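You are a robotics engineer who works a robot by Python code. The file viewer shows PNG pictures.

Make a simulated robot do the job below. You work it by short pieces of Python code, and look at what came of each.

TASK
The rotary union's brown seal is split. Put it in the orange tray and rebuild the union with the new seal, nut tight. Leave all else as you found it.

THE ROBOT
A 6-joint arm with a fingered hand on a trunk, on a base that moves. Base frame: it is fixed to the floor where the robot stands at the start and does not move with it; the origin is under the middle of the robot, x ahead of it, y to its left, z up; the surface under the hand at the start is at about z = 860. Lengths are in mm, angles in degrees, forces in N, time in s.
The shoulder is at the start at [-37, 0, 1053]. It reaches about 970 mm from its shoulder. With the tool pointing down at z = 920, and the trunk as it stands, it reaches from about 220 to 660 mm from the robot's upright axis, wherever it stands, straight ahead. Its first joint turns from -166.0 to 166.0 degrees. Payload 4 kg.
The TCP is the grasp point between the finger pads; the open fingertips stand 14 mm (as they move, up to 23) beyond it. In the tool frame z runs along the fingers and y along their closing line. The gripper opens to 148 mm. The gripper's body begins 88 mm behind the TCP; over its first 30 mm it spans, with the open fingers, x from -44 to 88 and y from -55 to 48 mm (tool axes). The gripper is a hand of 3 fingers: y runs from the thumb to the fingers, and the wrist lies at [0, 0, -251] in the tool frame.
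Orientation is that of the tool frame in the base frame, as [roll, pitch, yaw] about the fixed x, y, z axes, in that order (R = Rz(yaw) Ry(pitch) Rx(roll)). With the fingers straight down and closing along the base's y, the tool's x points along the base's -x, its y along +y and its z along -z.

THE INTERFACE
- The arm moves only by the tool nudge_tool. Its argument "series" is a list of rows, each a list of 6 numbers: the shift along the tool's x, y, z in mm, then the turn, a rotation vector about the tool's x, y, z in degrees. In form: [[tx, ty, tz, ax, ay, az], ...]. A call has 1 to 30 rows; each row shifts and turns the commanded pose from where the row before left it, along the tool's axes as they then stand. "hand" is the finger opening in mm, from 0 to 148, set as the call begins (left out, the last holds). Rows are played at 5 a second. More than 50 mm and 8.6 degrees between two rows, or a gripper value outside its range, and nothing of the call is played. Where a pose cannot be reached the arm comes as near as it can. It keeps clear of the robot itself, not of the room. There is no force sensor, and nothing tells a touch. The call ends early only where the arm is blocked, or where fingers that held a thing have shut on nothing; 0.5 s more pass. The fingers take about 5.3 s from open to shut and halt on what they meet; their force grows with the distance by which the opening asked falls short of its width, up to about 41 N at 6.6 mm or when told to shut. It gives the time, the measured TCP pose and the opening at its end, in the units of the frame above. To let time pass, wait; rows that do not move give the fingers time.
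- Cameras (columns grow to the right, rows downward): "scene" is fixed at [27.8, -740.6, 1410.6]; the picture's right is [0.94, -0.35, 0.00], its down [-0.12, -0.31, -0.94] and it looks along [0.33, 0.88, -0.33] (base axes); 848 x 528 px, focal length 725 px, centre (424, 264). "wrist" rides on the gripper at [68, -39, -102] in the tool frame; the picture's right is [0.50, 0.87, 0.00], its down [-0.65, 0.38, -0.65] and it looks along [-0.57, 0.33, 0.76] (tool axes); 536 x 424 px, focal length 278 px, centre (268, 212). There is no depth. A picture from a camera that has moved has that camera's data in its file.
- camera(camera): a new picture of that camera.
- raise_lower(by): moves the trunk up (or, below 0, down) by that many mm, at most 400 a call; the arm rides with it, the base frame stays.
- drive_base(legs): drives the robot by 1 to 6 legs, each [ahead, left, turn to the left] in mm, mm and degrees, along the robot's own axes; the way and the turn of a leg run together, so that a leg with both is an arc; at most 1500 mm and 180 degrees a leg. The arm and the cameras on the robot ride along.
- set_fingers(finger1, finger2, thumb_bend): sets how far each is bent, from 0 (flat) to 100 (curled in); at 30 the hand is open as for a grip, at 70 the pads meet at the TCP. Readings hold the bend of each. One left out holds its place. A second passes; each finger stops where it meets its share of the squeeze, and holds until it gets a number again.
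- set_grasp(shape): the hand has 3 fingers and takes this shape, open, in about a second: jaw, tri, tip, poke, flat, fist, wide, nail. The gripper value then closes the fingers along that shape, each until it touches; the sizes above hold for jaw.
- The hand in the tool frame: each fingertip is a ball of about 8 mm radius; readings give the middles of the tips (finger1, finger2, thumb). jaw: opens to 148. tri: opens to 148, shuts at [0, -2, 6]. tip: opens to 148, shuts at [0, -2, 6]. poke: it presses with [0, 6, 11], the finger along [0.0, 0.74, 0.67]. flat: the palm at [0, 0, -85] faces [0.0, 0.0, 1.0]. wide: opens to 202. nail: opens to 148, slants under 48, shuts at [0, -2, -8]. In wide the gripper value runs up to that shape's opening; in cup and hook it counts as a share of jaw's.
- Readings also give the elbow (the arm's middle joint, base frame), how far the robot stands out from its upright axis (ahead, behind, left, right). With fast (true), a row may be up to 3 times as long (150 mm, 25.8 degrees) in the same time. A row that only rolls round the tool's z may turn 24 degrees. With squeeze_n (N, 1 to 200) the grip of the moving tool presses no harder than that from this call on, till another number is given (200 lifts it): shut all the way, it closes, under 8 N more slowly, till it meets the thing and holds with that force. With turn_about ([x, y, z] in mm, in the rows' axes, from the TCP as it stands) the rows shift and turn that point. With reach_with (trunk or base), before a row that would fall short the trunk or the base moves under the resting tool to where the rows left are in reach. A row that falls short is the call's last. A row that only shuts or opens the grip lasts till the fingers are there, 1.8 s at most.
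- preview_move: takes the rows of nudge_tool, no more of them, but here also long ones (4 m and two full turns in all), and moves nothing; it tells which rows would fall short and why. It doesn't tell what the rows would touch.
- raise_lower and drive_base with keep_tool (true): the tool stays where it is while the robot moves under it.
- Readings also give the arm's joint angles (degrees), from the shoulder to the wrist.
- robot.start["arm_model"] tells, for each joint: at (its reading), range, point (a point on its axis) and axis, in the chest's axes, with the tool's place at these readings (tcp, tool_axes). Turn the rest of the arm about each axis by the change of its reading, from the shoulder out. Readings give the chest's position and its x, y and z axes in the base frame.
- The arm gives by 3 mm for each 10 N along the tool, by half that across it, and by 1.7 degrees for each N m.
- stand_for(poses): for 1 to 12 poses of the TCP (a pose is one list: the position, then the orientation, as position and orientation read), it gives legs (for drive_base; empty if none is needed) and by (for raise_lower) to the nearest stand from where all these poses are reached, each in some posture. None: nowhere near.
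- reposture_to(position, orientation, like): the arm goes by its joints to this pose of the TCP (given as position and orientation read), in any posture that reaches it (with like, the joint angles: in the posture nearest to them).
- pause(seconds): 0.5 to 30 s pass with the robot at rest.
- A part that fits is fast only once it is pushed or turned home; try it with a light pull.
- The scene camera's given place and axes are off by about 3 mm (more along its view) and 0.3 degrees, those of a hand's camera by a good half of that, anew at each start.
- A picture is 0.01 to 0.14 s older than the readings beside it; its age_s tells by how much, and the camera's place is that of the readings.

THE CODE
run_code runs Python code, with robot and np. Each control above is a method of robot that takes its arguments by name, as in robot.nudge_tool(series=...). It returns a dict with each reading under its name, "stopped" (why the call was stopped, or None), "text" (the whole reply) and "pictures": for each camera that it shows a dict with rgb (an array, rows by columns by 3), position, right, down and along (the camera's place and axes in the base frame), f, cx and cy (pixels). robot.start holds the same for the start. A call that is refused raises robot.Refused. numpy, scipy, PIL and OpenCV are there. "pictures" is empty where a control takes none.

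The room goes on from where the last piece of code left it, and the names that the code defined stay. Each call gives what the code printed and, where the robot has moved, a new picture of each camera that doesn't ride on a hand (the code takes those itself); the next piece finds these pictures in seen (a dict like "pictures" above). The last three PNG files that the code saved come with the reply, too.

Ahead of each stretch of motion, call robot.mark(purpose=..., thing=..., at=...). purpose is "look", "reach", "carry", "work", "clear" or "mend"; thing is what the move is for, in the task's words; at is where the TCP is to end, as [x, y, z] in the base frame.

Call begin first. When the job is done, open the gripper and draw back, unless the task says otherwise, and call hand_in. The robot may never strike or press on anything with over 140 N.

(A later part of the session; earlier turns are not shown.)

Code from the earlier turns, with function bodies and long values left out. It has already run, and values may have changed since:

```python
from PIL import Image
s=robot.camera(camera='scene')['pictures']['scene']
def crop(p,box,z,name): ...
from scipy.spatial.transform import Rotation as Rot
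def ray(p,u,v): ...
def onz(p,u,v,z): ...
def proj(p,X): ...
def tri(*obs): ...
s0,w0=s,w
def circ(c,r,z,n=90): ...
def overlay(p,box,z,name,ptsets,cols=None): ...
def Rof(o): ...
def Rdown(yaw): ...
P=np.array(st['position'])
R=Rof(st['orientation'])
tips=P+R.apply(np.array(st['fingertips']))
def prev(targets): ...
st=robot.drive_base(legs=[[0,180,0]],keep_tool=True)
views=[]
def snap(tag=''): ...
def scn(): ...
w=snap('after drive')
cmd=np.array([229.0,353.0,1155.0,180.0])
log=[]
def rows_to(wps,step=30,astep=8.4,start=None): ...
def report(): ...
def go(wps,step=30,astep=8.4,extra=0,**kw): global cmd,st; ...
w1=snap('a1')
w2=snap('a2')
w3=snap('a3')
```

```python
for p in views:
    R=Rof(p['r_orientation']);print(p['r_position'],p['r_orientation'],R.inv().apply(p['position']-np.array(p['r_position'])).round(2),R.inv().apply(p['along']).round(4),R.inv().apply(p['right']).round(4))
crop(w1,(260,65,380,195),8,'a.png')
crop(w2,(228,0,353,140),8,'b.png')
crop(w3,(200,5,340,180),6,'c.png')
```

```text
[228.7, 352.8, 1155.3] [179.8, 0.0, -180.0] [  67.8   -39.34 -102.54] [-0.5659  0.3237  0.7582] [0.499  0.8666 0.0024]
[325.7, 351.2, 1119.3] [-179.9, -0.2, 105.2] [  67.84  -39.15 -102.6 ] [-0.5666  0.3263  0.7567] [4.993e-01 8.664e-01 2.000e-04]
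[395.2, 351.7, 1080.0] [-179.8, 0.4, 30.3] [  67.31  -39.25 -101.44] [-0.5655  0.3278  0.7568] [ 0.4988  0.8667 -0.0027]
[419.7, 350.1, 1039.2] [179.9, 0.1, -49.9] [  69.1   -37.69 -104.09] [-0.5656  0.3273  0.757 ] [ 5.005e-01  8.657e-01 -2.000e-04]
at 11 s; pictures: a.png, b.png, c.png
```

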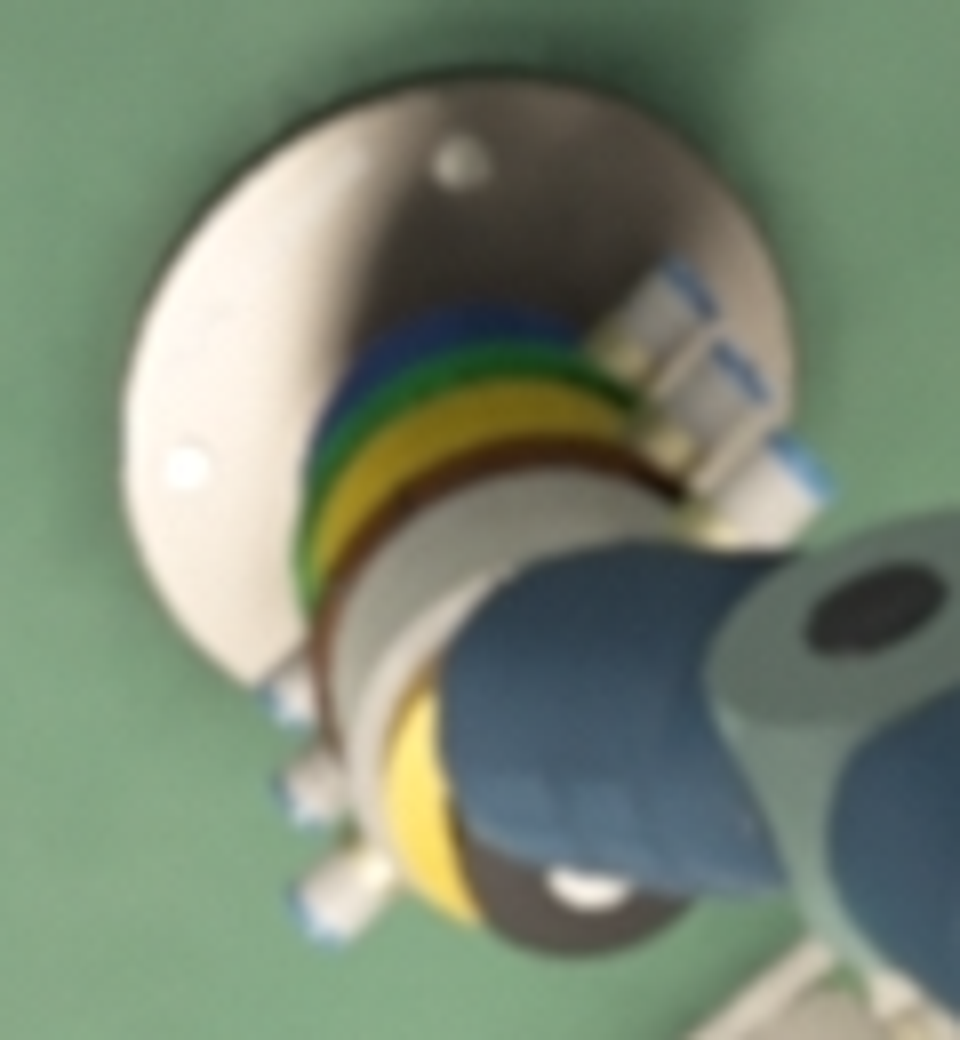

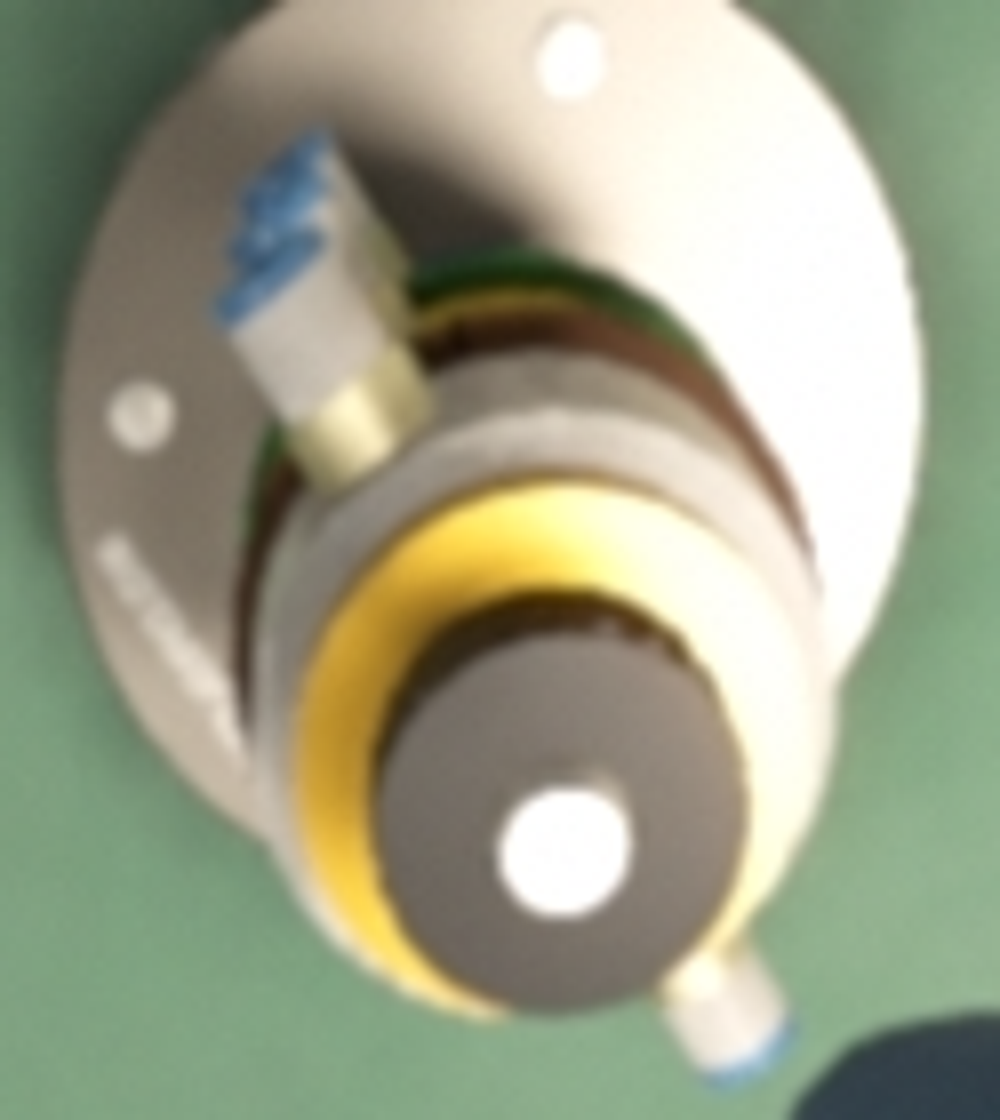

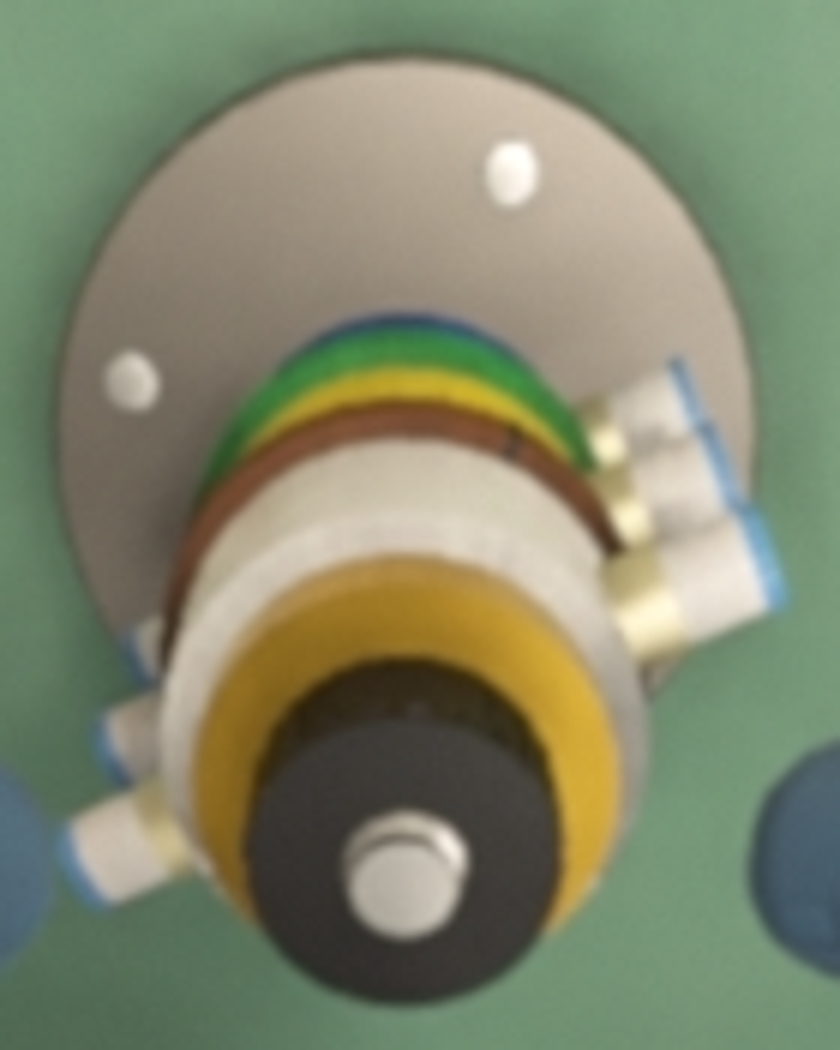

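```python
from scipy.optimize import least_squares
wd=views[0]
for p,c in zip(views[1:],log):
    R=Rdown(c[0][3]);p['cmd']=c[0];print(R.inv().apply(p['position']-c[0][:3]).round(2),R.inv().apply(p['along']).round(4),R.inv().apply(p['right']).round(4))
def px(box,z,x,y): return (box[0]+x/z,box[1]+y/z)
B0=(150,120);B1=(260,65);B2=(228,0);B3=(200,5)
obs={'tip':[(w0,*px(B0,8,315,808)),(w2,*px(B2,8,565,852)),(w3,*px(B3,6,404,889))],
 'b--':[(w0,*px(B0,8,331,191)),(w1,*px(B1,8,186,469))],
 'b-+':[(w0,*px(B0,8,643,311)),(w1,*px(B1,8,460,163)),(w2,*px(B2,8,141,415))],
 'b++':[(w2,*px(B2,8,572,60)),(w3,*px(B3,6,132,381))],
 }
for k,o in obs.items(): print(k,tri(*o))
print(onz(w3,*px(B3,6,512,174),870))
```

```text
[  66.39  -38.74 -102.2 ] [-0.5628  0.327   0.7592] [0.5023 0.8647 0.    ]
[  68.33  -39.76 -101.1 ] [-0.5691  0.3281  0.754 ] [0.5033 0.8641 0.0038]
[  68.31  -37.07 -103.1 ] [-0.5663  0.3296  0.7554] [ 5.020e-01  8.648e-01 -8.000e-04]
tip (array([418.1, 349.7, 998.5]), [1.3, 1.8, 0.7])
b-- (array([390.7, 314.6, 871.5]), [1.0, 1.0])
b-+ (array([384.3, 376.9, 872.2]), [1.3, 0.6, 1.4])
b++ (array([444.9, 383.3, 868. ]), [0.4, 0.4])
[450.78683126 321.17774473 870.        ]
at 11 s; pictures: none, as the robot has not moved
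```

```python
CP=np.array([67.9,-39.2,-102.4]); al=np.array([-0.5665,0.3271,0.7564]); rt=np.array([0.5,0.866,0.0]); al/=np.linalg.norm(al); rt-=al*(al@rt); rt/=np.linalg.norm(rt)
CR=Rot.from_matrix(np.stack([rt,np.cross(al,rt),al],1))
def toolpose(p):
    # blend the pose read with the camera, the TCP reading and the commanded pose
    Rc=Rot.from_matrix(np.stack([p['right'],p['down'],p['along']],1))*CR.inv()
    Rs=[Rc,Rof(p['r_orientation'])]
    if 'cmd' in p: Rs.append(Rdown(p['cmd'][3]))
    R=Rot.concatenate(Rs).mean()
    Ps=[p['position']-R.apply(CP),np.array(p['r_position'])]
    if 'cmd' in p: Ps.append(p['cmd'][:3])
    return np.mean(Ps,0),R
w0['r_position']=robot.start['position'];w0['r_orientation']=robot.start['orientation']
def mkcam(p,ext,d=np.zeros(6),pose=None):
    P,R=toolpose(p) if pose is None else pose
    P=P+d[:3];R=Rot.from_rotvec(d[3:],degrees=True)*R
    M=(R*CR*Rot.from_rotvec(ext[3:],degrees=True)).as_matrix()
    return dict(p,position=P+R.apply(CP+CR.apply(ext[:3])),right=M[:,0],down=M[:,1],along=M[:,2])
obs['b+-']=[(w3,*px(B3,6,512,174))]
V=[w0,w1,w2,w3]
def res(x):
    ext=x[:6];cx,cy,zt,zb,rb,ab=x[6:12];D=x[12:].reshape(-1,6)
    cams={id(p):mkcam(p,ext,D[i]) for i,p in enumerate(V)}
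    pts={'tip':[cx,cy,zt]}
    for k,a in (('b++',45),('b-+',135),('b--',225),('b+-',315)): pts[k]=[cx+rb*np.cos(np.radians(a+ab)),cy+rb*np.sin(np.radians(a+ab)),zb]
    r=[]
    for k,o in obs.items():
        for p,u,v in o: r+=list((proj(cams[id(p)],pts[k])-[u,v])/0.3)
    r+=list((ext-[0.7,0,0,0,0,0])/[0.3,1.3,1.8,.17,.17,.17]); r+=list((D/[.5,.5,.5,.1,.1,.1]).ravel())
    return np.array(r)
f=least_squares(res,np.r_[np.zeros(6),418,349,998,871,43,6,np.zeros(24)])
print(f.x[:12].round(2),f.cost); print(np.sqrt(np.diag(np.linalg.inv(f.jac.T@f.jac)))[:12].round(2)); print(f.x[12:].reshape(-1,6).round(2))
ext=f.x[:6].copy();U=f.x[6:8].copy()
c3=mkcam(w3,ext,f.x[30:36]);c2=mkcam(w2,ext,f.x[24:30]);c0=mkcam(w0,ext,f.x[12:18])
stack=[(54,870),(27,884),(29,914),(29,944),(27,970),(22,980),(16,980),(16,997),(5.5,f.x[8])]
overlay(c3,(200,5,340,180),6,'c.png',[circ(U,r,z) for r,z in stack])
overlay(c0,(150,120,260,240),8,'a.png',[circ(U,r,z) for r,z in stack])
```

```text
[ 7.0000e-01 -1.1000e-01 -1.5000e-01  6.0000e-02  3.0000e-02 -6.0000e-02
  4.1830e+02  3.4980e+02  9.9617e+02  8.6888e+02  4.3820e+01  5.4500e+00] 4.937790821730026
[0.27 1.12 1.44 0.11 0.08 0.13 0.47 0.35 1.87 2.49 0.32 0.25]
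[[ 0.07  0.14 -0.12  0.1  -0.01 -0.  ]
 [-0.24  0.18 -0.1   0.03  0.05  0.01]
 [-0.1  -0.38  0.2   0.02  0.02  0.01]
 [ 0.27  0.06  0.02  0.04 -0.04  0.01]]
at 11 s; pictures: c.png, a.png
```

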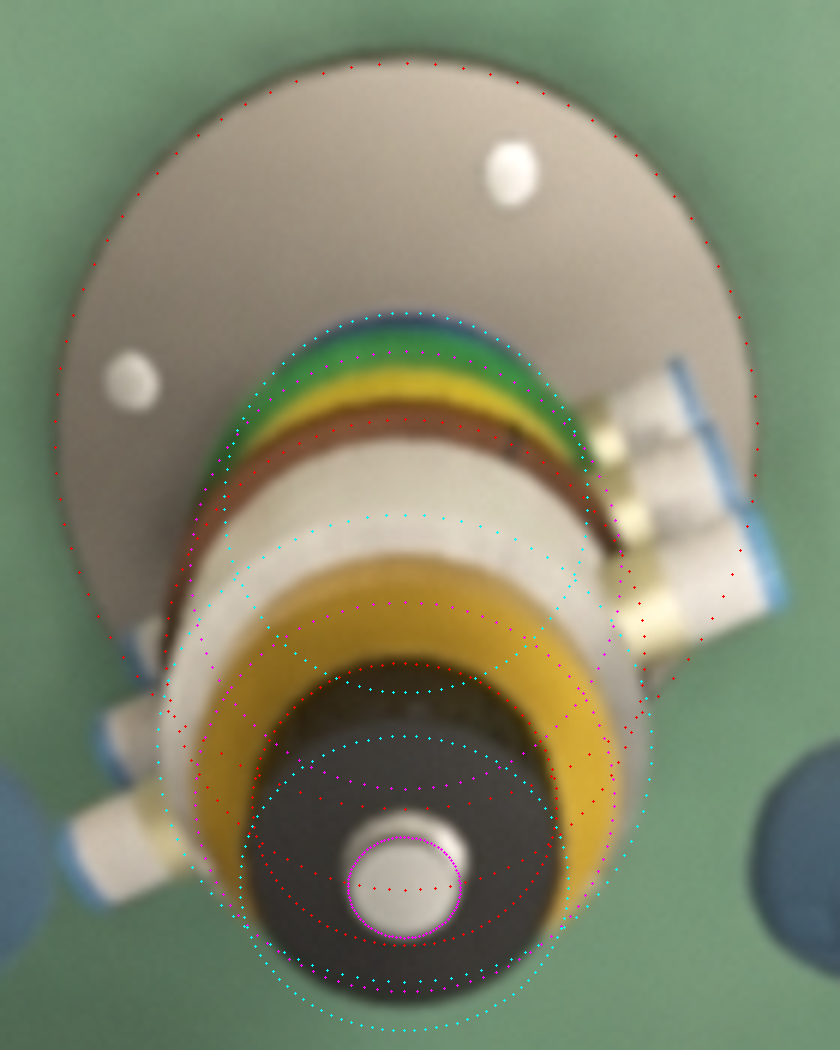

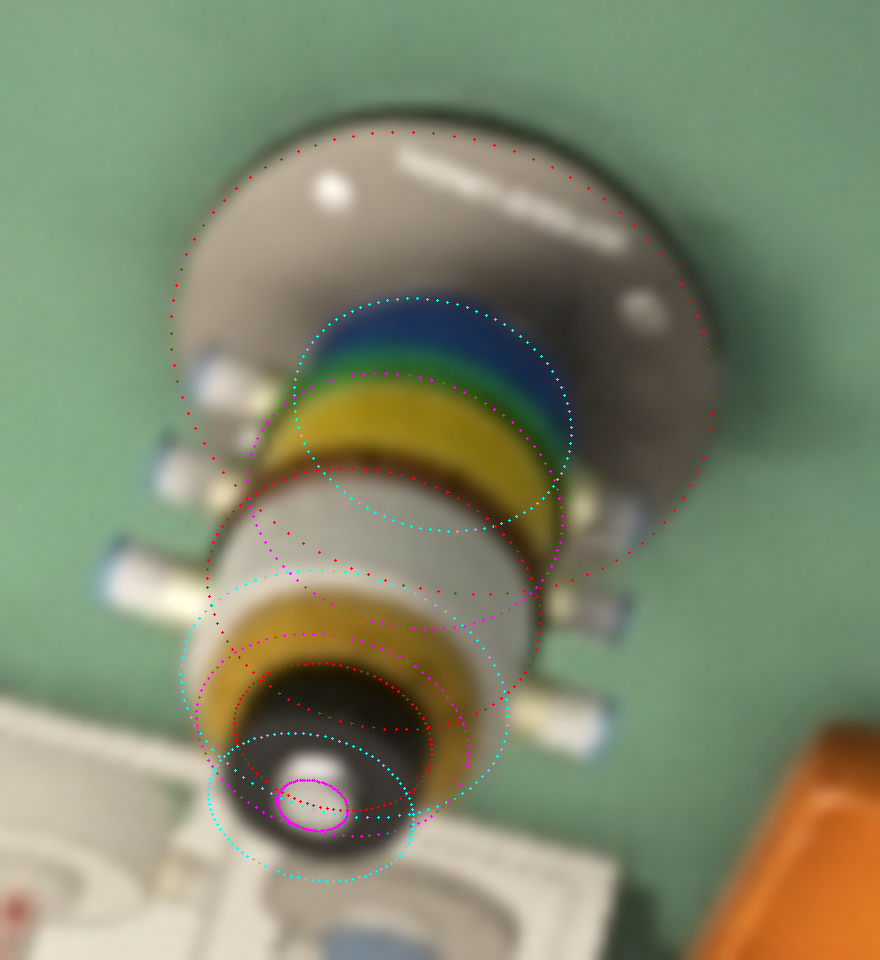

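```python
np.set_printoptions(suppress=True,precision=2)
def scn_avg(n=4):
    ps=[scn() for i in range(n)]; p=dict(ps[0]); p['rgb']=np.mean([q['rgb'].astype(float) for q in ps],0).round().astype(np.uint8); return p
s3=scn_avg()
cx,cy,zt,zb,rb,ab=f.x[6:12]
bolt=lambda a:[cx+rb*np.cos(np.radians(a+ab)),cy+rb*np.sin(np.radians(a+ab)),zb]
BS=(380,255)
so=[(bolt(135),px(BS,10,125,770)),(bolt(225),px(BS,10,276,911)),(bolt(315),px(BS,10,598,835)),([cx,cy,zt],px(BS,10,358,119))]
def scam(p,x):
    R=Rot.from_rotvec(x[3:],degrees=True)
    return dict(p,position=s0['position']+x[:3],right=R.apply(s0['right']),down=R.apply(s0['down']),along=R.apply(s0['along']))
g=least_squares(lambda x:np.r_[np.concatenate([(proj(scam(s0,x),X)-uv)/0.4 for X,uv in so]),x/[3,4,3,.3,.3,.3]],np.zeros(6))
sx=g.x;print(sx,g.fun[:8]*.4)
def tipsW(P=None,R=None):
    P=cmd[:3] if P is None else P; R=Rdown(cmd[3]) if R is None else R
    return P+R.apply(np.array(st['fingertips']))
def balls(p,T,r=8):
    out=[]
    for t in T:
        d=t-p['position'];d/=np.linalg.norm(d);a=np.cross(d,p['down']);a/=np.linalg.norm(a);b=np.cross(d,a);th=np.linspace(0,6.283,30)
        out.append(t+r*(np.outer(np.cos(th),a)+np.outer(np.sin(th),b)))
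    return np.vstack(out)
S=scam(s3,sx)
overlay(S,(370,215,460,360),7,'a.png',[balls(S,tipsW()),circ(U,54.5,860),circ(U,16,993)])
dn=(S['position'][:2]-U);dn/=np.linalg.norm(dn)
def zfront(v,r,C=None):
    C=U if C is None else np.array(C)
    zs=np.arange(840,1100,0.1);X=np.c_[np.tile(C+dn*r,(len(zs),1)),zs];return round(float(zs[np.argmin(abs(proj(S,X)[:,1]-v))]),1)
for n,y,r in [('base bottom',995,54.5),('base top',948,54),('blue bottom',798,27),('green bottom',680,29),('yellow bottom',632,27),('brown bottom',507,29),('white bottom',462,27),('white top',325,26.5),('brass bottom',315,22),('nut bottom',258,16),('nut top back',103,-16)]:
    print(n,zfront(255+y/10,r))
for v in range(263,325): print(v+.5,s3['rgb'][v,413:417].mean(0).round(),zfront(v+.5,16),zfront(v+.5,22),zfront(v+.5,28))
for uv in [px(B3,6,765,556),px(B3,6,80,865)]:
    X=onz(c3,*uv,958);d=X[:2]-U;print('port',np.linalg.norm(d),np.degrees(np.arctan2(d[1],d[0])))
```

```text
[-1.44  1.16 -0.85 -0.14  0.18  0.21] [ 0.26 -0.02 -0.19 -0.35  0.07  0.32 -0.17  0.08]
base bottom 858.9
base top 867.4
blue bottom 882.6
green bottom 905.5
yellow bottom 913.5
brown bottom 937.3
white bottom 944.7
white top 969.2
brass bottom 969.2
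nut bottom 977.2
nut top back 993.5
263.5 [109. 110. 107.] 1008.1 1010.2 1012.3
264.5 [111. 112. 108.] 1006.3 1008.4 1010.5
265.5 [96. 97. 91.] 1004.5 1006.6 1008.8
266.5 [126. 125. 117.] 1002.7 1004.9 1007.0
267.5 [131. 130. 122.] 1001.0 1003.1 1005.3
268.5 [87. 87. 81.] 999.2 1001.3 1003.5
269.5 [201. 202. 198.] 997.4 999.6 1001.7
270.5 [86. 86. 83.] 995.6 997.8 1000.0
271.5 [44. 45. 42.] 993.8 996.0 998.2
272.5 [24. 25. 21.] 992.1 994.3 996.5
273.5 [22. 22. 19.] 990.3 992.5 994.7
274.5 [22. 24. 20.] 988.5 990.7 992.9
275.5 [22. 23. 20.] 986.7 988.9 991.2
276.5 [22. 23. 20.] 984.9 987.1 989.4
277.5 [24. 24. 20.] 983.1 985.4 987.6
278.5 [22. 23. 20.] 981.3 983.6 985.8
279.5 [23. 23. 18.] 979.5 981.8 984.1
280.5 [18. 16.  5.] 977.7 980.0 982.3
281.5 [29. 22.  0.] 975.9 978.2 980.5
282.5 [82. 72. 30.] 974.1 976.4 978.7
283.5 [86. 74. 23.] 972.3 974.6 976.9
284.5 [85. 72. 20.] 970.5 972.8 975.1
285.5 [82. 70. 24.] 968.7 971.0 973.4
286.5 [78. 70. 37.] 966.9 969.2 971.6
287.5 [106. 104.  85.] 965.1 967.4 969.8
288.5 [139. 142. 129.] 963.3 965.6 968.0
289.5 [141. 145. 134.] 961.5 963.8 966.2
290.5 [139. 144. 132.] 959.7 962.0 964.4
291.5 [139. 143. 132.] 957.8 960.2 962.6
292.5 [139. 143. 132.] 956.0 958.4 960.8
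293.5 [139. 144. 132.] 954.2 956.6 959.0
294.5 [140. 144. 132.] 952.4 954.8 957.2
295.5 [138. 143. 131.] 950.6 953.0 955.4
296.5 [140. 144. 131.] 948.7 951.2 953.6
297.5 [136. 140. 128.] 946.9 949.3 951.8
298.5 [135. 138. 126.] 945.1 947.5 950.0
299.5 [138. 142. 130.] 943.2 945.7 948.2
300.5 [145. 145. 133.] 941.4 943.9 946.3
301.5 [106.  99.  86.] 939.6 942.1 944.5
302.5 [63. 46. 30.] 937.7 940.2 942.7
303.5 [67. 43. 22.] 935.9 938.4 940.9
304.5 [68. 42. 12.] 934.1 936.6 939.1
305.5 [79. 56.  3.] 932.2 934.7 937.2
306.5 [142. 122.  40.] 930.4 932.9 935.4
307.5 [138. 119.  21.] 928.5 931.1 933.6
308.5 [136. 118.  16.] 926.7 929.2 931.8
309.5 [136. 118.  16.] 924.8 927.4 929.9
310.5 [135. 117.  16.] 923.0 925.5 928.1
311.5 [137. 118.  17.] 921.1 923.7 926.3
312.5 [138. 120.  18.] 919.3 921.9 924.4
313.5 [136. 118.  18.] 917.4 920.0 922.6
314.5 [135. 116.  16.] 915.6 918.2 920.8
315.5 [134. 115.  16.] 913.7 916.3 918.9
316.5 [135. 118.  20.] 911.8 914.5 917.1
317.5 [130. 123.  35.] 910.0 912.6 915.2
318.5 [70. 88. 16.] 908.1 910.7 913.4
319.5 [42. 89. 28.] 906.2 908.9 911.5
320.5 [30. 94. 38.] 904.4 907.0 909.7
321.5 [28. 94. 48.] 902.5 905.2 907.8
322.5 [33. 90. 68.] 900.6 903.3 906.0
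323.5 [16. 58. 70.] 898.7 901.4 904.1
324.5 [18. 49. 82.] 896.9 899.6 902.3
port 43.22296825962953 -83.70089625150726
port 43.58417028195063 94.28234380758785
at 11 s; pictures: a.png
```

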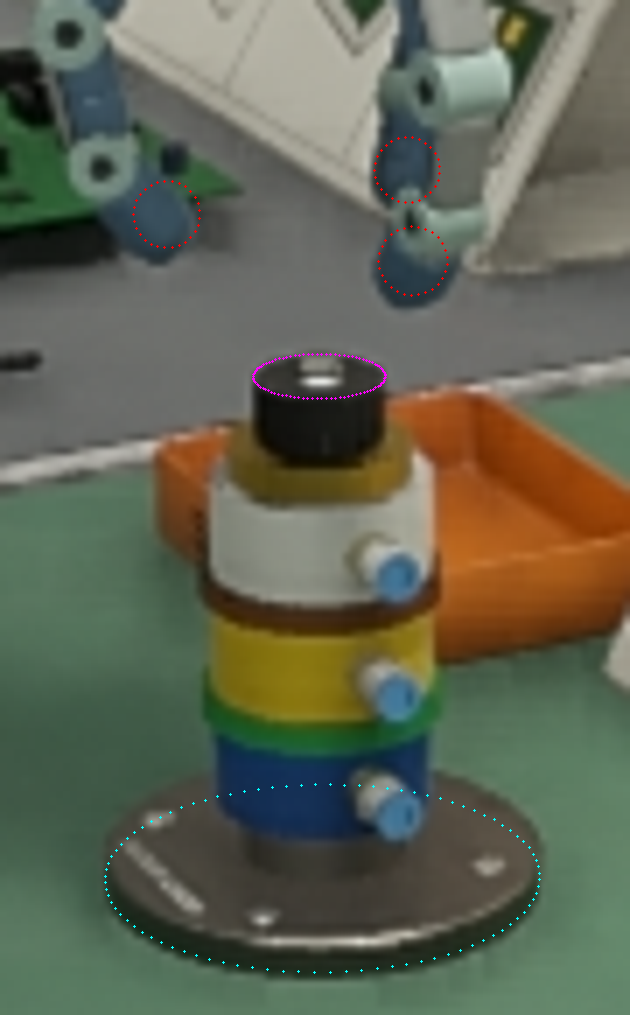

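```python
def snap(tag='',n=3):
    ps=[robot.camera(camera='wrist')['pictures']['wrist'] for i in range(n)]
    p=dict(ps[-1]); p['rgb']=np.mean([q['rgb'].astype(float) for q in ps],0).round().astype(np.uint8); p['tag']=tag
    for k in ('position','orientation','fingertips','gripper_width'): p['r_'+k]=st[k]
    p['cmd']=cmd.copy(); views.append(p); return p
robot.mark(purpose='reach',thing='nut',at=[418.3,349.8,994.5])
go([[418.3,349.8,1018,-49],[418.3,349.8,994.5,-48,12]],hand=48)
w4=snap('at nut');s4=scam(scn_avg(),sx);print(st['fingertips'])
c4=mkcam(w4,ext)
overlay(c4,(170,60,370,280),5,'b.png',[circ(U,16,994),circ(U,5.5,997),balls(c4,tipsW())])
overlay(s4,(370,215,460,360),7,'a.png',[balls(S,tipsW())])
```

```text
t 12.0 cmd [418.3 349.8 994.5 -48. ] err [-0.4  0.6 -1.8] rot [-0.06  0.22  0.1 ] w 47.8 j7 162.5 stop None
[[28.1, 15.1, 5.7], [-27.0, 15.4, 5.7], [0.1, -30.6, 5.6]]
at 12 s; pictures: scene, b.png, a.png
```

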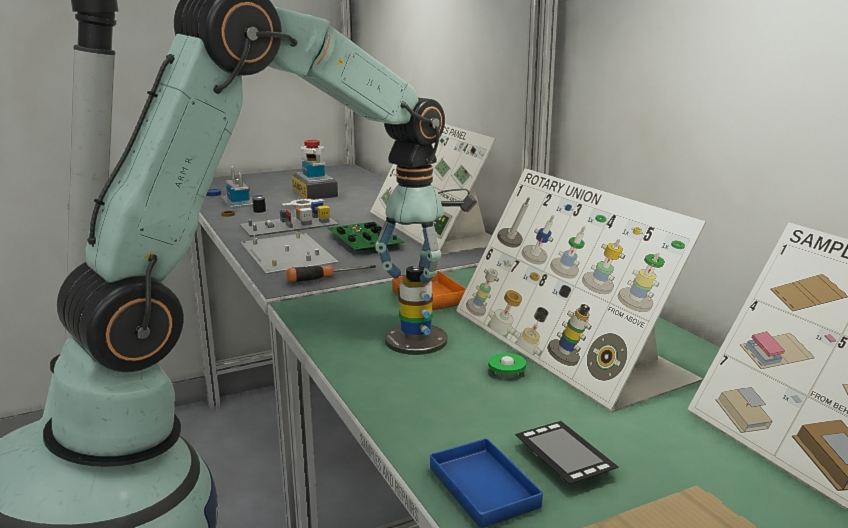

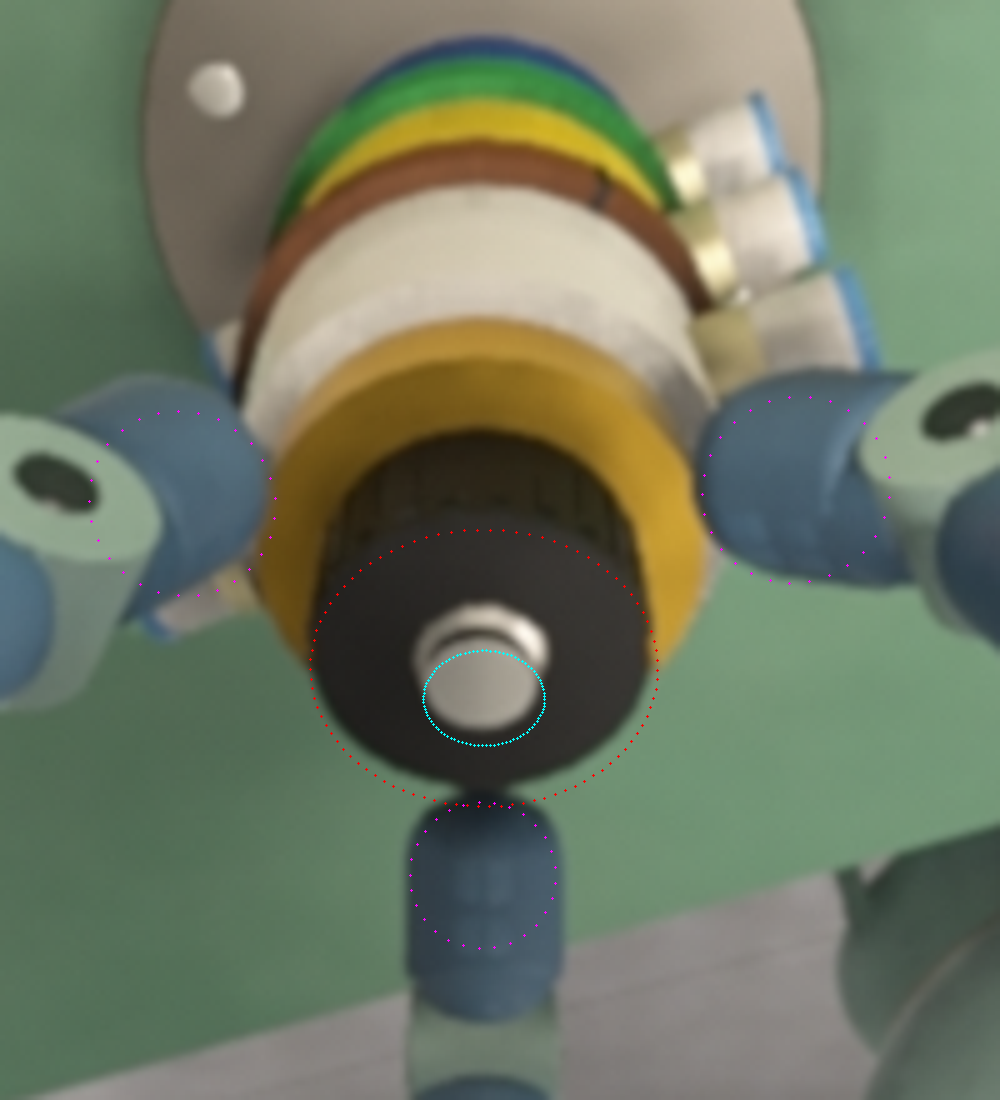

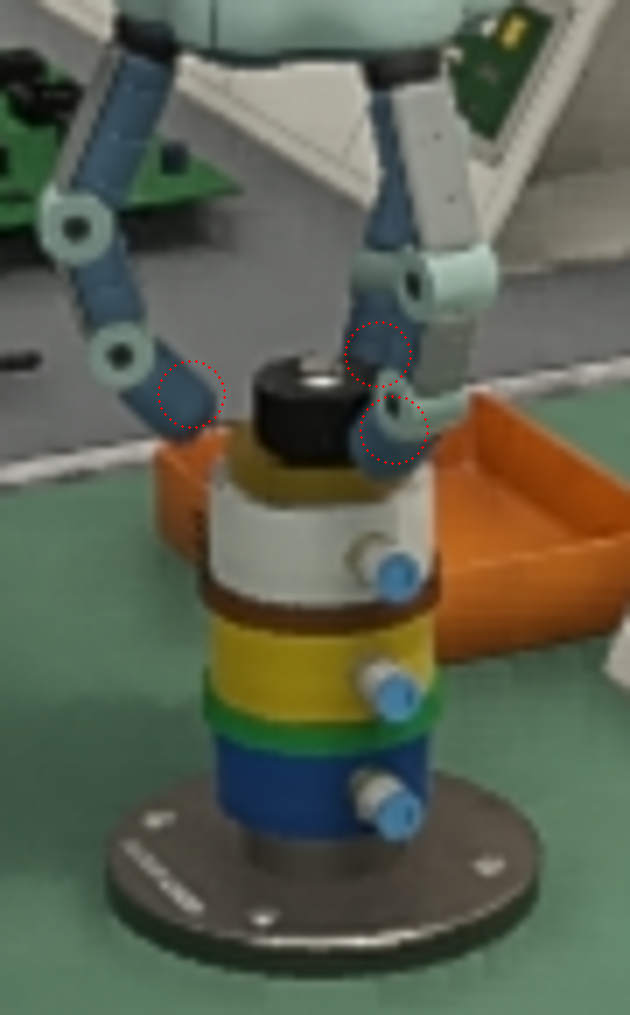

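```python
def grip(hand,n=1,**kw):
    global st
    st=robot.nudge_tool(series=[[0.0]*6]*n,hand=hand,**kw); report(); print(st['fingertips'])
    if st['stopped']: print(st['text'])
robot.mark(purpose='reach',thing='nut',at=[419.3,349.6,996])
go([[419.3,349.6,996,-48]])
grip(0,squeeze_n=200)
w5=snap('nut gripped')
robot.mark(purpose='work',thing='nut (unscrew)',at=[419.3,349.6,996])
go([[419.3,349.6,996,12]],astep=12)
w6=snap('nut 60');s6=scam(scn_avg(),sx);print(st['fingertips'])
def pair(ps,box,z,name):
    ims=[np.array(Image.fromarray(p['rgb']).crop(box).resize(((box[2]-box[0])*z,(box[3]-box[1])*z),Image.BICUBIC)) for p in ps]
    Image.fromarray(np.hstack(ims)).save(name)
pair([w5,w6],(185,40,350,260),4,'b.png')
pair([s4,s6],(370,215,460,360),6,'a.png')
```

```text
t 12.6 cmd [419.3 349.6 996.  -48. ] err [ 0.6  0.2 -0.5] rot [0.08 0.21 0.1 ] w 48.2 j7 162.3 stop None
t 14.3 cmd [419.3 349.6 996.  -48. ] err [ 0.1  0.2 -0.9] rot [0.08 0.21 0.2 ] w 27.0 j7 162.2 stop None
[[16.4, 10.2, 5.0], [-17.9, 11.1, 5.0], [0.1, -19.8, 5.2]]
t 15.7 cmd [419.3 349.6 996.   12. ] err [ 1.5  0.7 -1.2] rot [-0.06  0.29 -0.2 ] w 26.8 j7 102.8 stop None
[[15.6, 10.5, 4.9], [-19.2, 10.1, 5.0], [0.1, -19.8, 5.2]]
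at 16 s; pictures: scene, b.png, a.png
```

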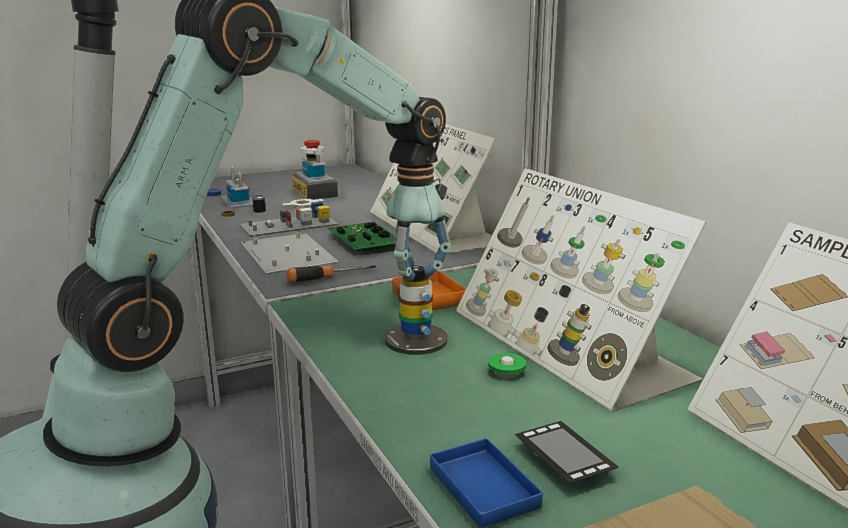

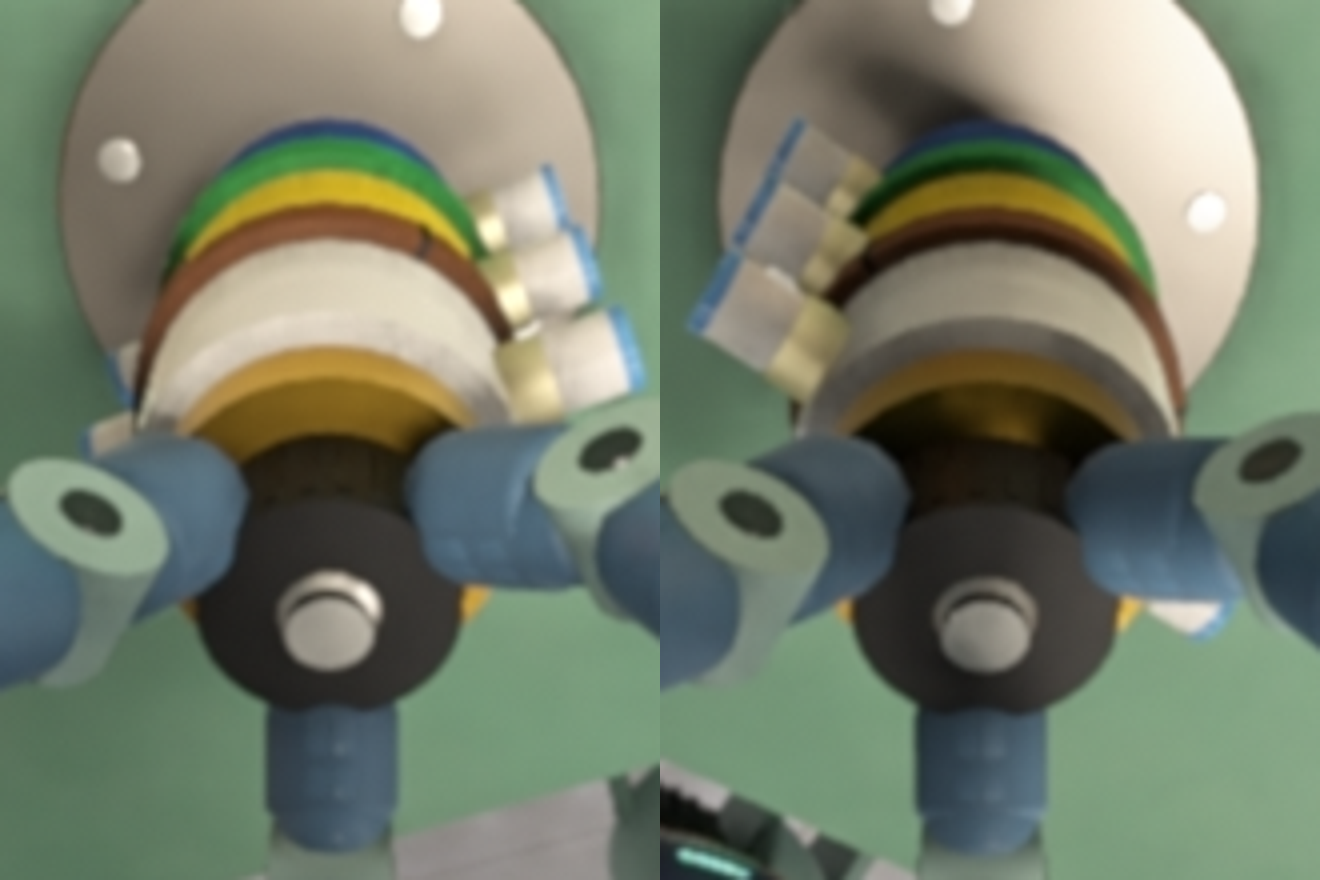

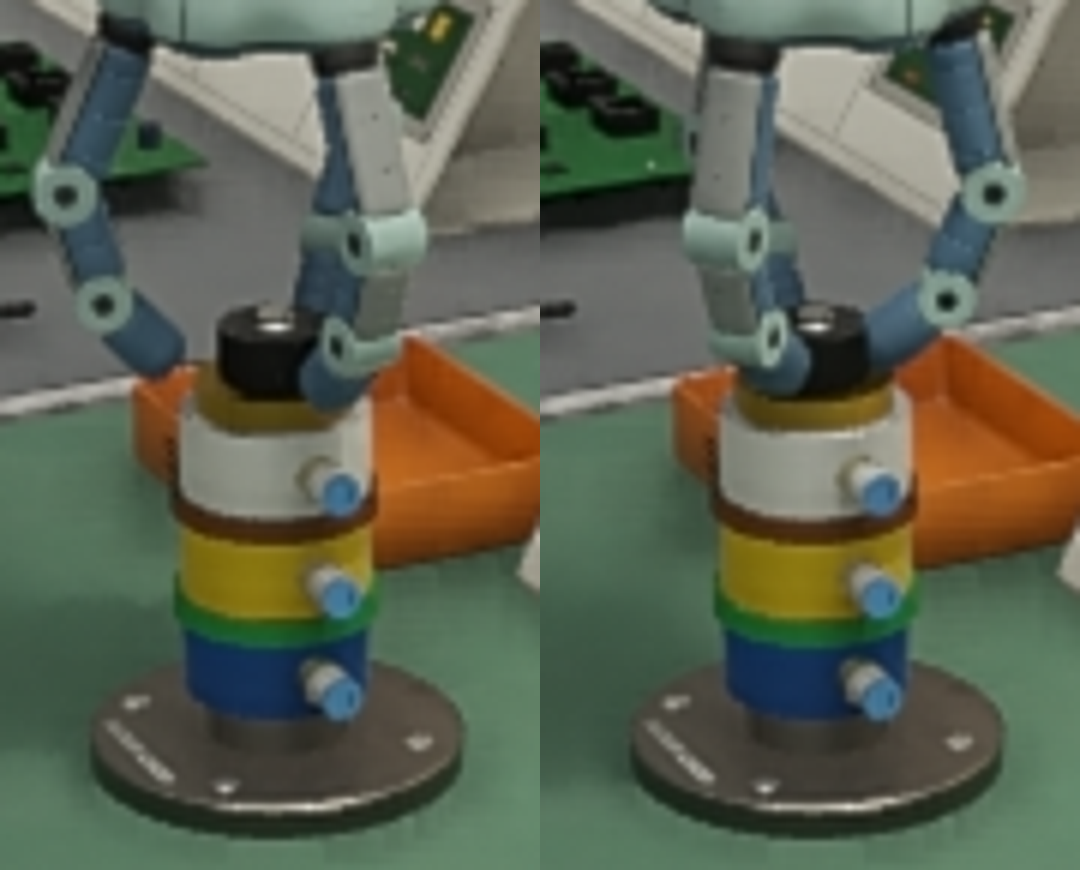

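```python
go([[419.3,349.6,996,144]],astep=19)
w7=snap('nut 192');s7=scam(scn_avg(),sx);print(st['fingertips'])
def gam(p,g=0.55): return dict(p,rgb=((p['rgb']/255.)**g*255).astype(np.uint8))
pair([gam(w5),gam(w6),gam(w7)],(222,115,312,235),5,'b.png')
pair([s3,s6,s7],(390,250,445,320),8,'a.png')
```

```text
t 17.6 cmd [419.3 349.6 996.  144. ] err [-0.9 -1.3 -1.2] rot [-0.08  0.06  0.2 ] w 26.9 j7 -29.7 stop None
[[16.5, 9.7, 5.4], [-18.2, 11.0, 4.5], [0.1, -19.8, 5.2]]
at 18 s; pictures: scene, b.png, a.png
```

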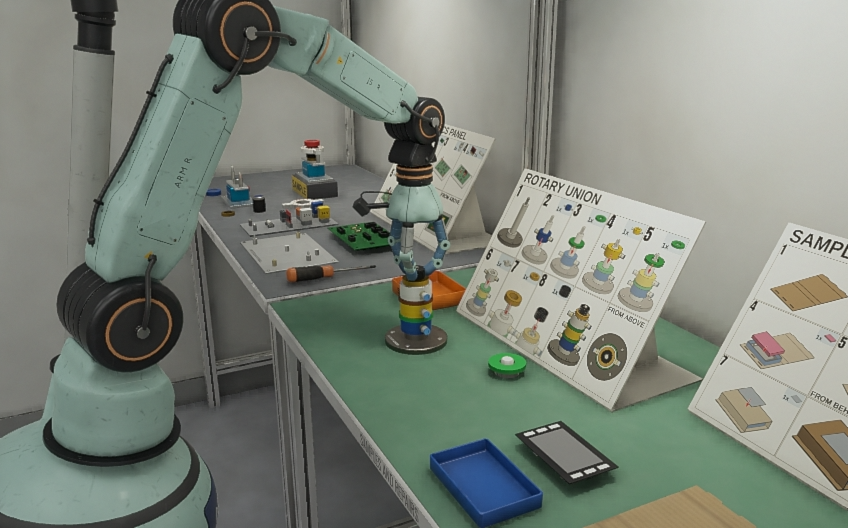

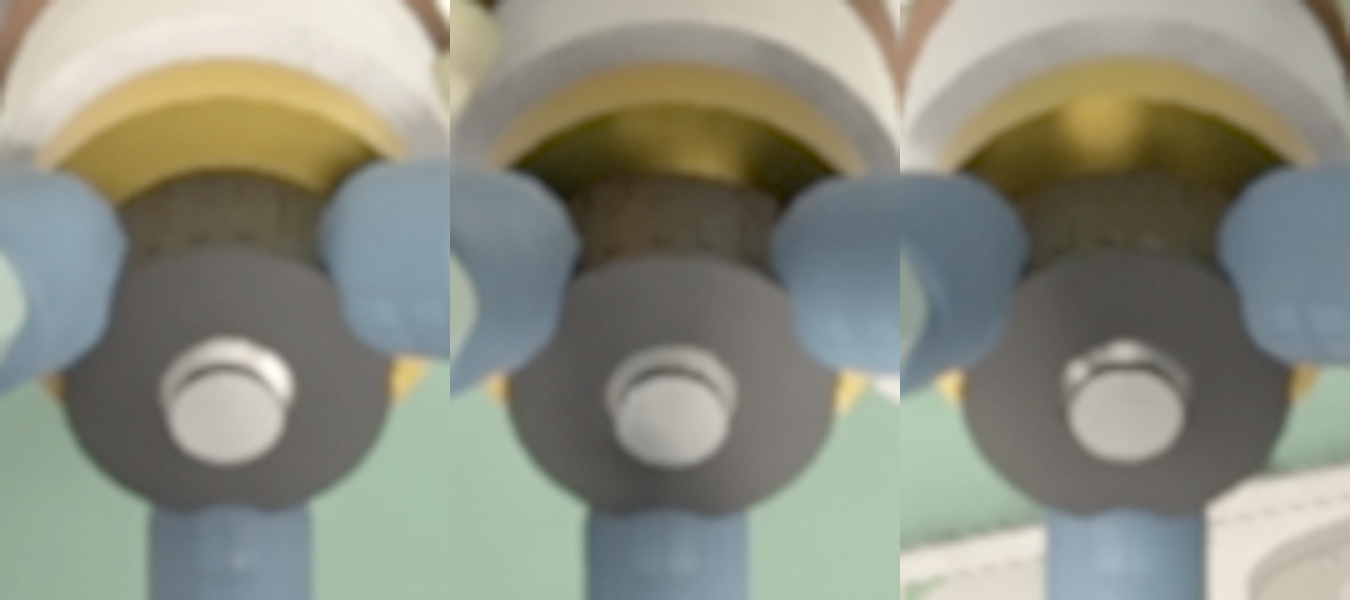

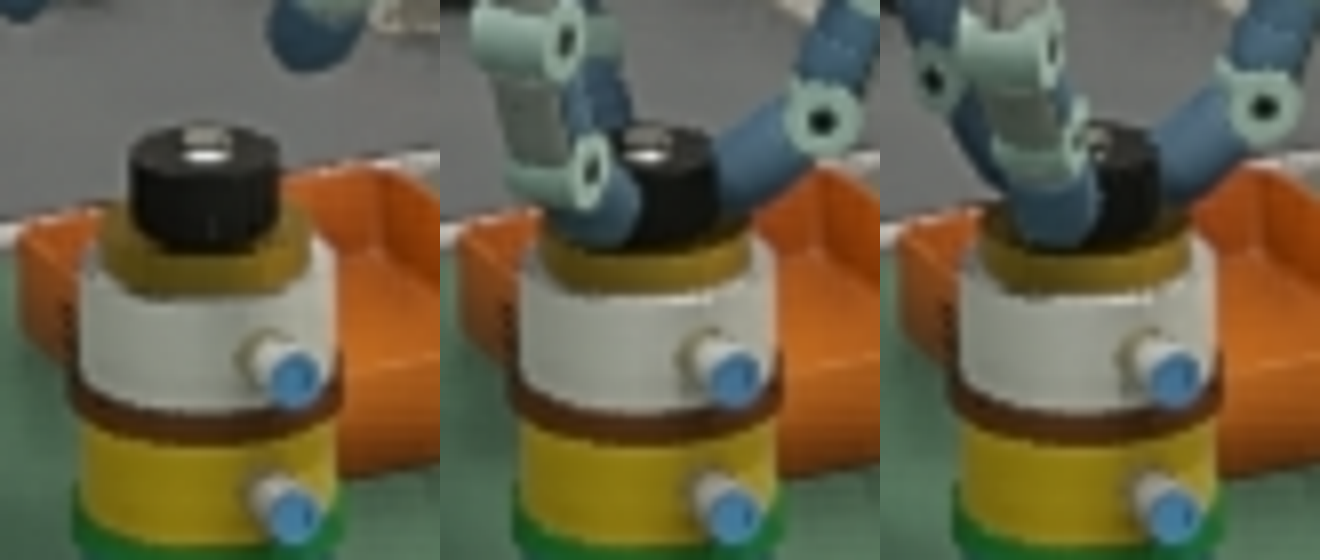

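```python
go([[419.3,349.6,996,270],[419.3,349.6,999.5,278]],astep=21)
w8=snap('nut 326');s8=scam(scn_avg(),sx);print(st['fingertips'])
pair([gam(w5),gam(w7),gam(w8)],(222,115,312,235),5,'b.png')
pair([s3,s7,s8],(390,250,445,360),8,'a.png')
```

```text
t 19.4 cmd [419.3 349.6 999.5 278. ] err [ 0.2 -0.1 -3.2] rot [-0.14  0.28  0.2 ] w 26.9 j7 -164.0 stop None
[[16.5, 9.7, 5.4], [-18.2, 11.0, 4.5], [0.1, -19.8, 5.2]]
at 19 s; pictures: scene, b.png, a.png
```

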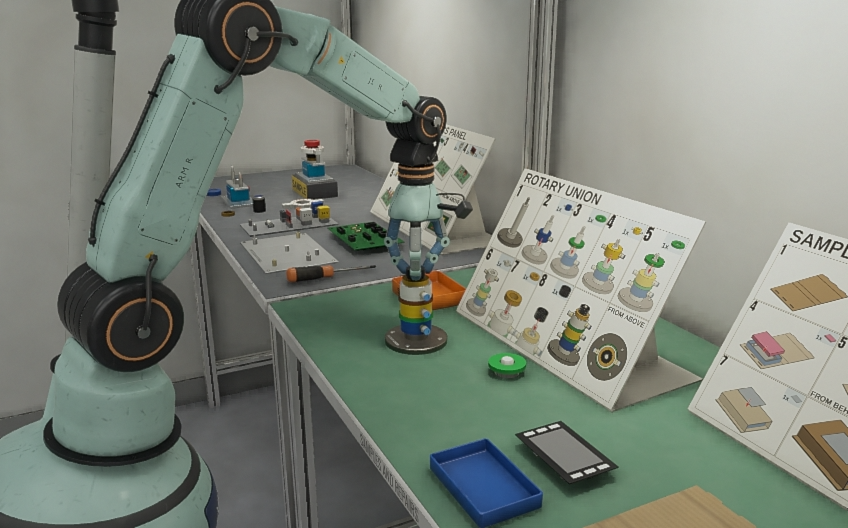

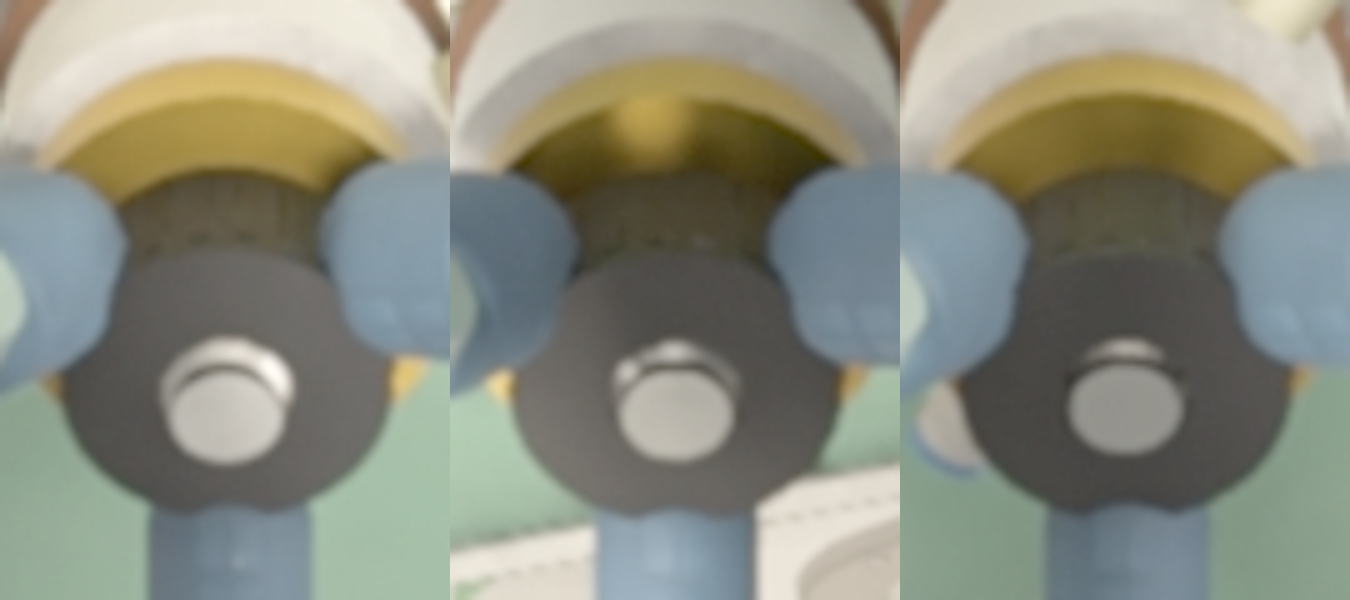

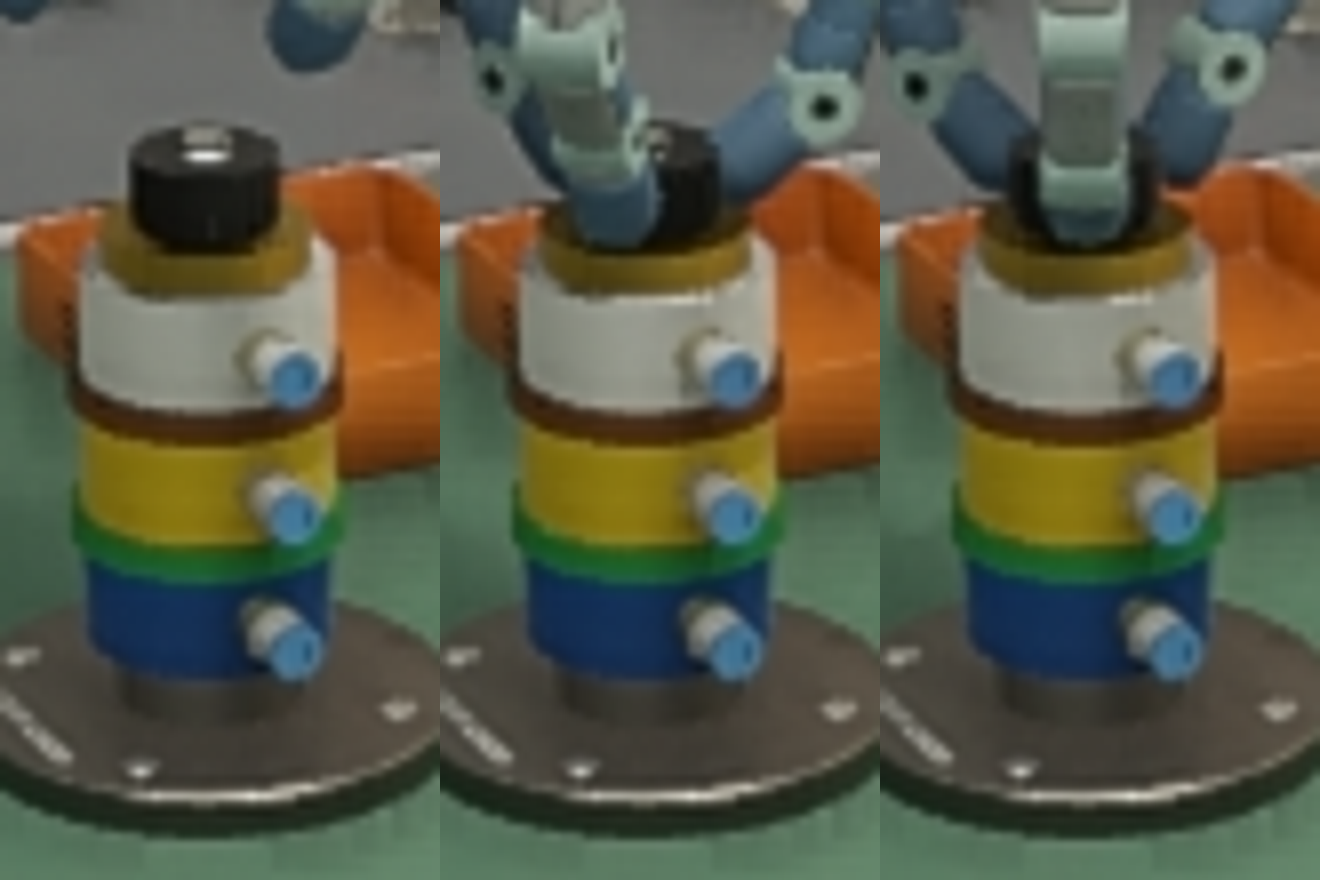

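```python
def go(wps,step=30,astep=8.4,extra=0,pre=0,**kw):
    global cmd,st
    rows,c=rows_to(wps,step,astep); rows=[[0.0]*6]*pre+rows+[[0.0]*6]*extra
    assert len(rows)<=30,len(rows)
    st=robot.nudge_tool(series=rows,**kw); cmd=c; report()
    if st['stopped']: print(st['text'])
    return st
robot.mark(purpose='work',thing='nut (unscrew)',at=[419.3,349.6,997.3])
go([[419.3,349.6,997.3,270],[419.3,349.6,997.3,-48]],astep=23,pre=1,hand=44)
w9=snap('open');s9=scam(scn_avg(),sx)
grip(0)
w10=snap('regrip')
go([[419.3,349.6,999.8,-40],[419.3,349.6,999.8,60]],astep=20)
w11=snap('nut 434');s11=scam(scn_avg(),sx);print(st['fingertips'])
pair([gam(w9),gam(w10),gam(w11)],(222,115,312,235),5,'b.png')
pair([s3,s9,s11],(390,250,445,360),8,'a.png')
```

```text
t 23.7 cmd [419.3 349.6 997.3 -48. ] err [ 0.2  0.  -0.6] rot [ 0.28 -0.01  0.3 ] w 46.3 j7 161.9 stop None
t 25.6 cmd [419.3 349.6 997.3 -48. ] err [ 0.2  0.  -1.2] rot [0.22 0.2  0.4 ] w 28.5 j7 161.7 stop None
[[17.6, 9.9, 5.9], [-18.8, 10.9, 4.6], [0.4, -19.5, 5.3]]
t 27.2 cmd [419.3 349.6 999.8  60. ] err [-0.3  0.6 -3.3] rot [0.15 0.26 0.1 ] w 28.0 j7 54.3 stop None
[[17.6, 9.9, 5.9], [-18.8, 10.9, 4.6], [-0.4, -18.9, 3.8]]
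at 27 s; pictures: scene, b.png, a.png
```

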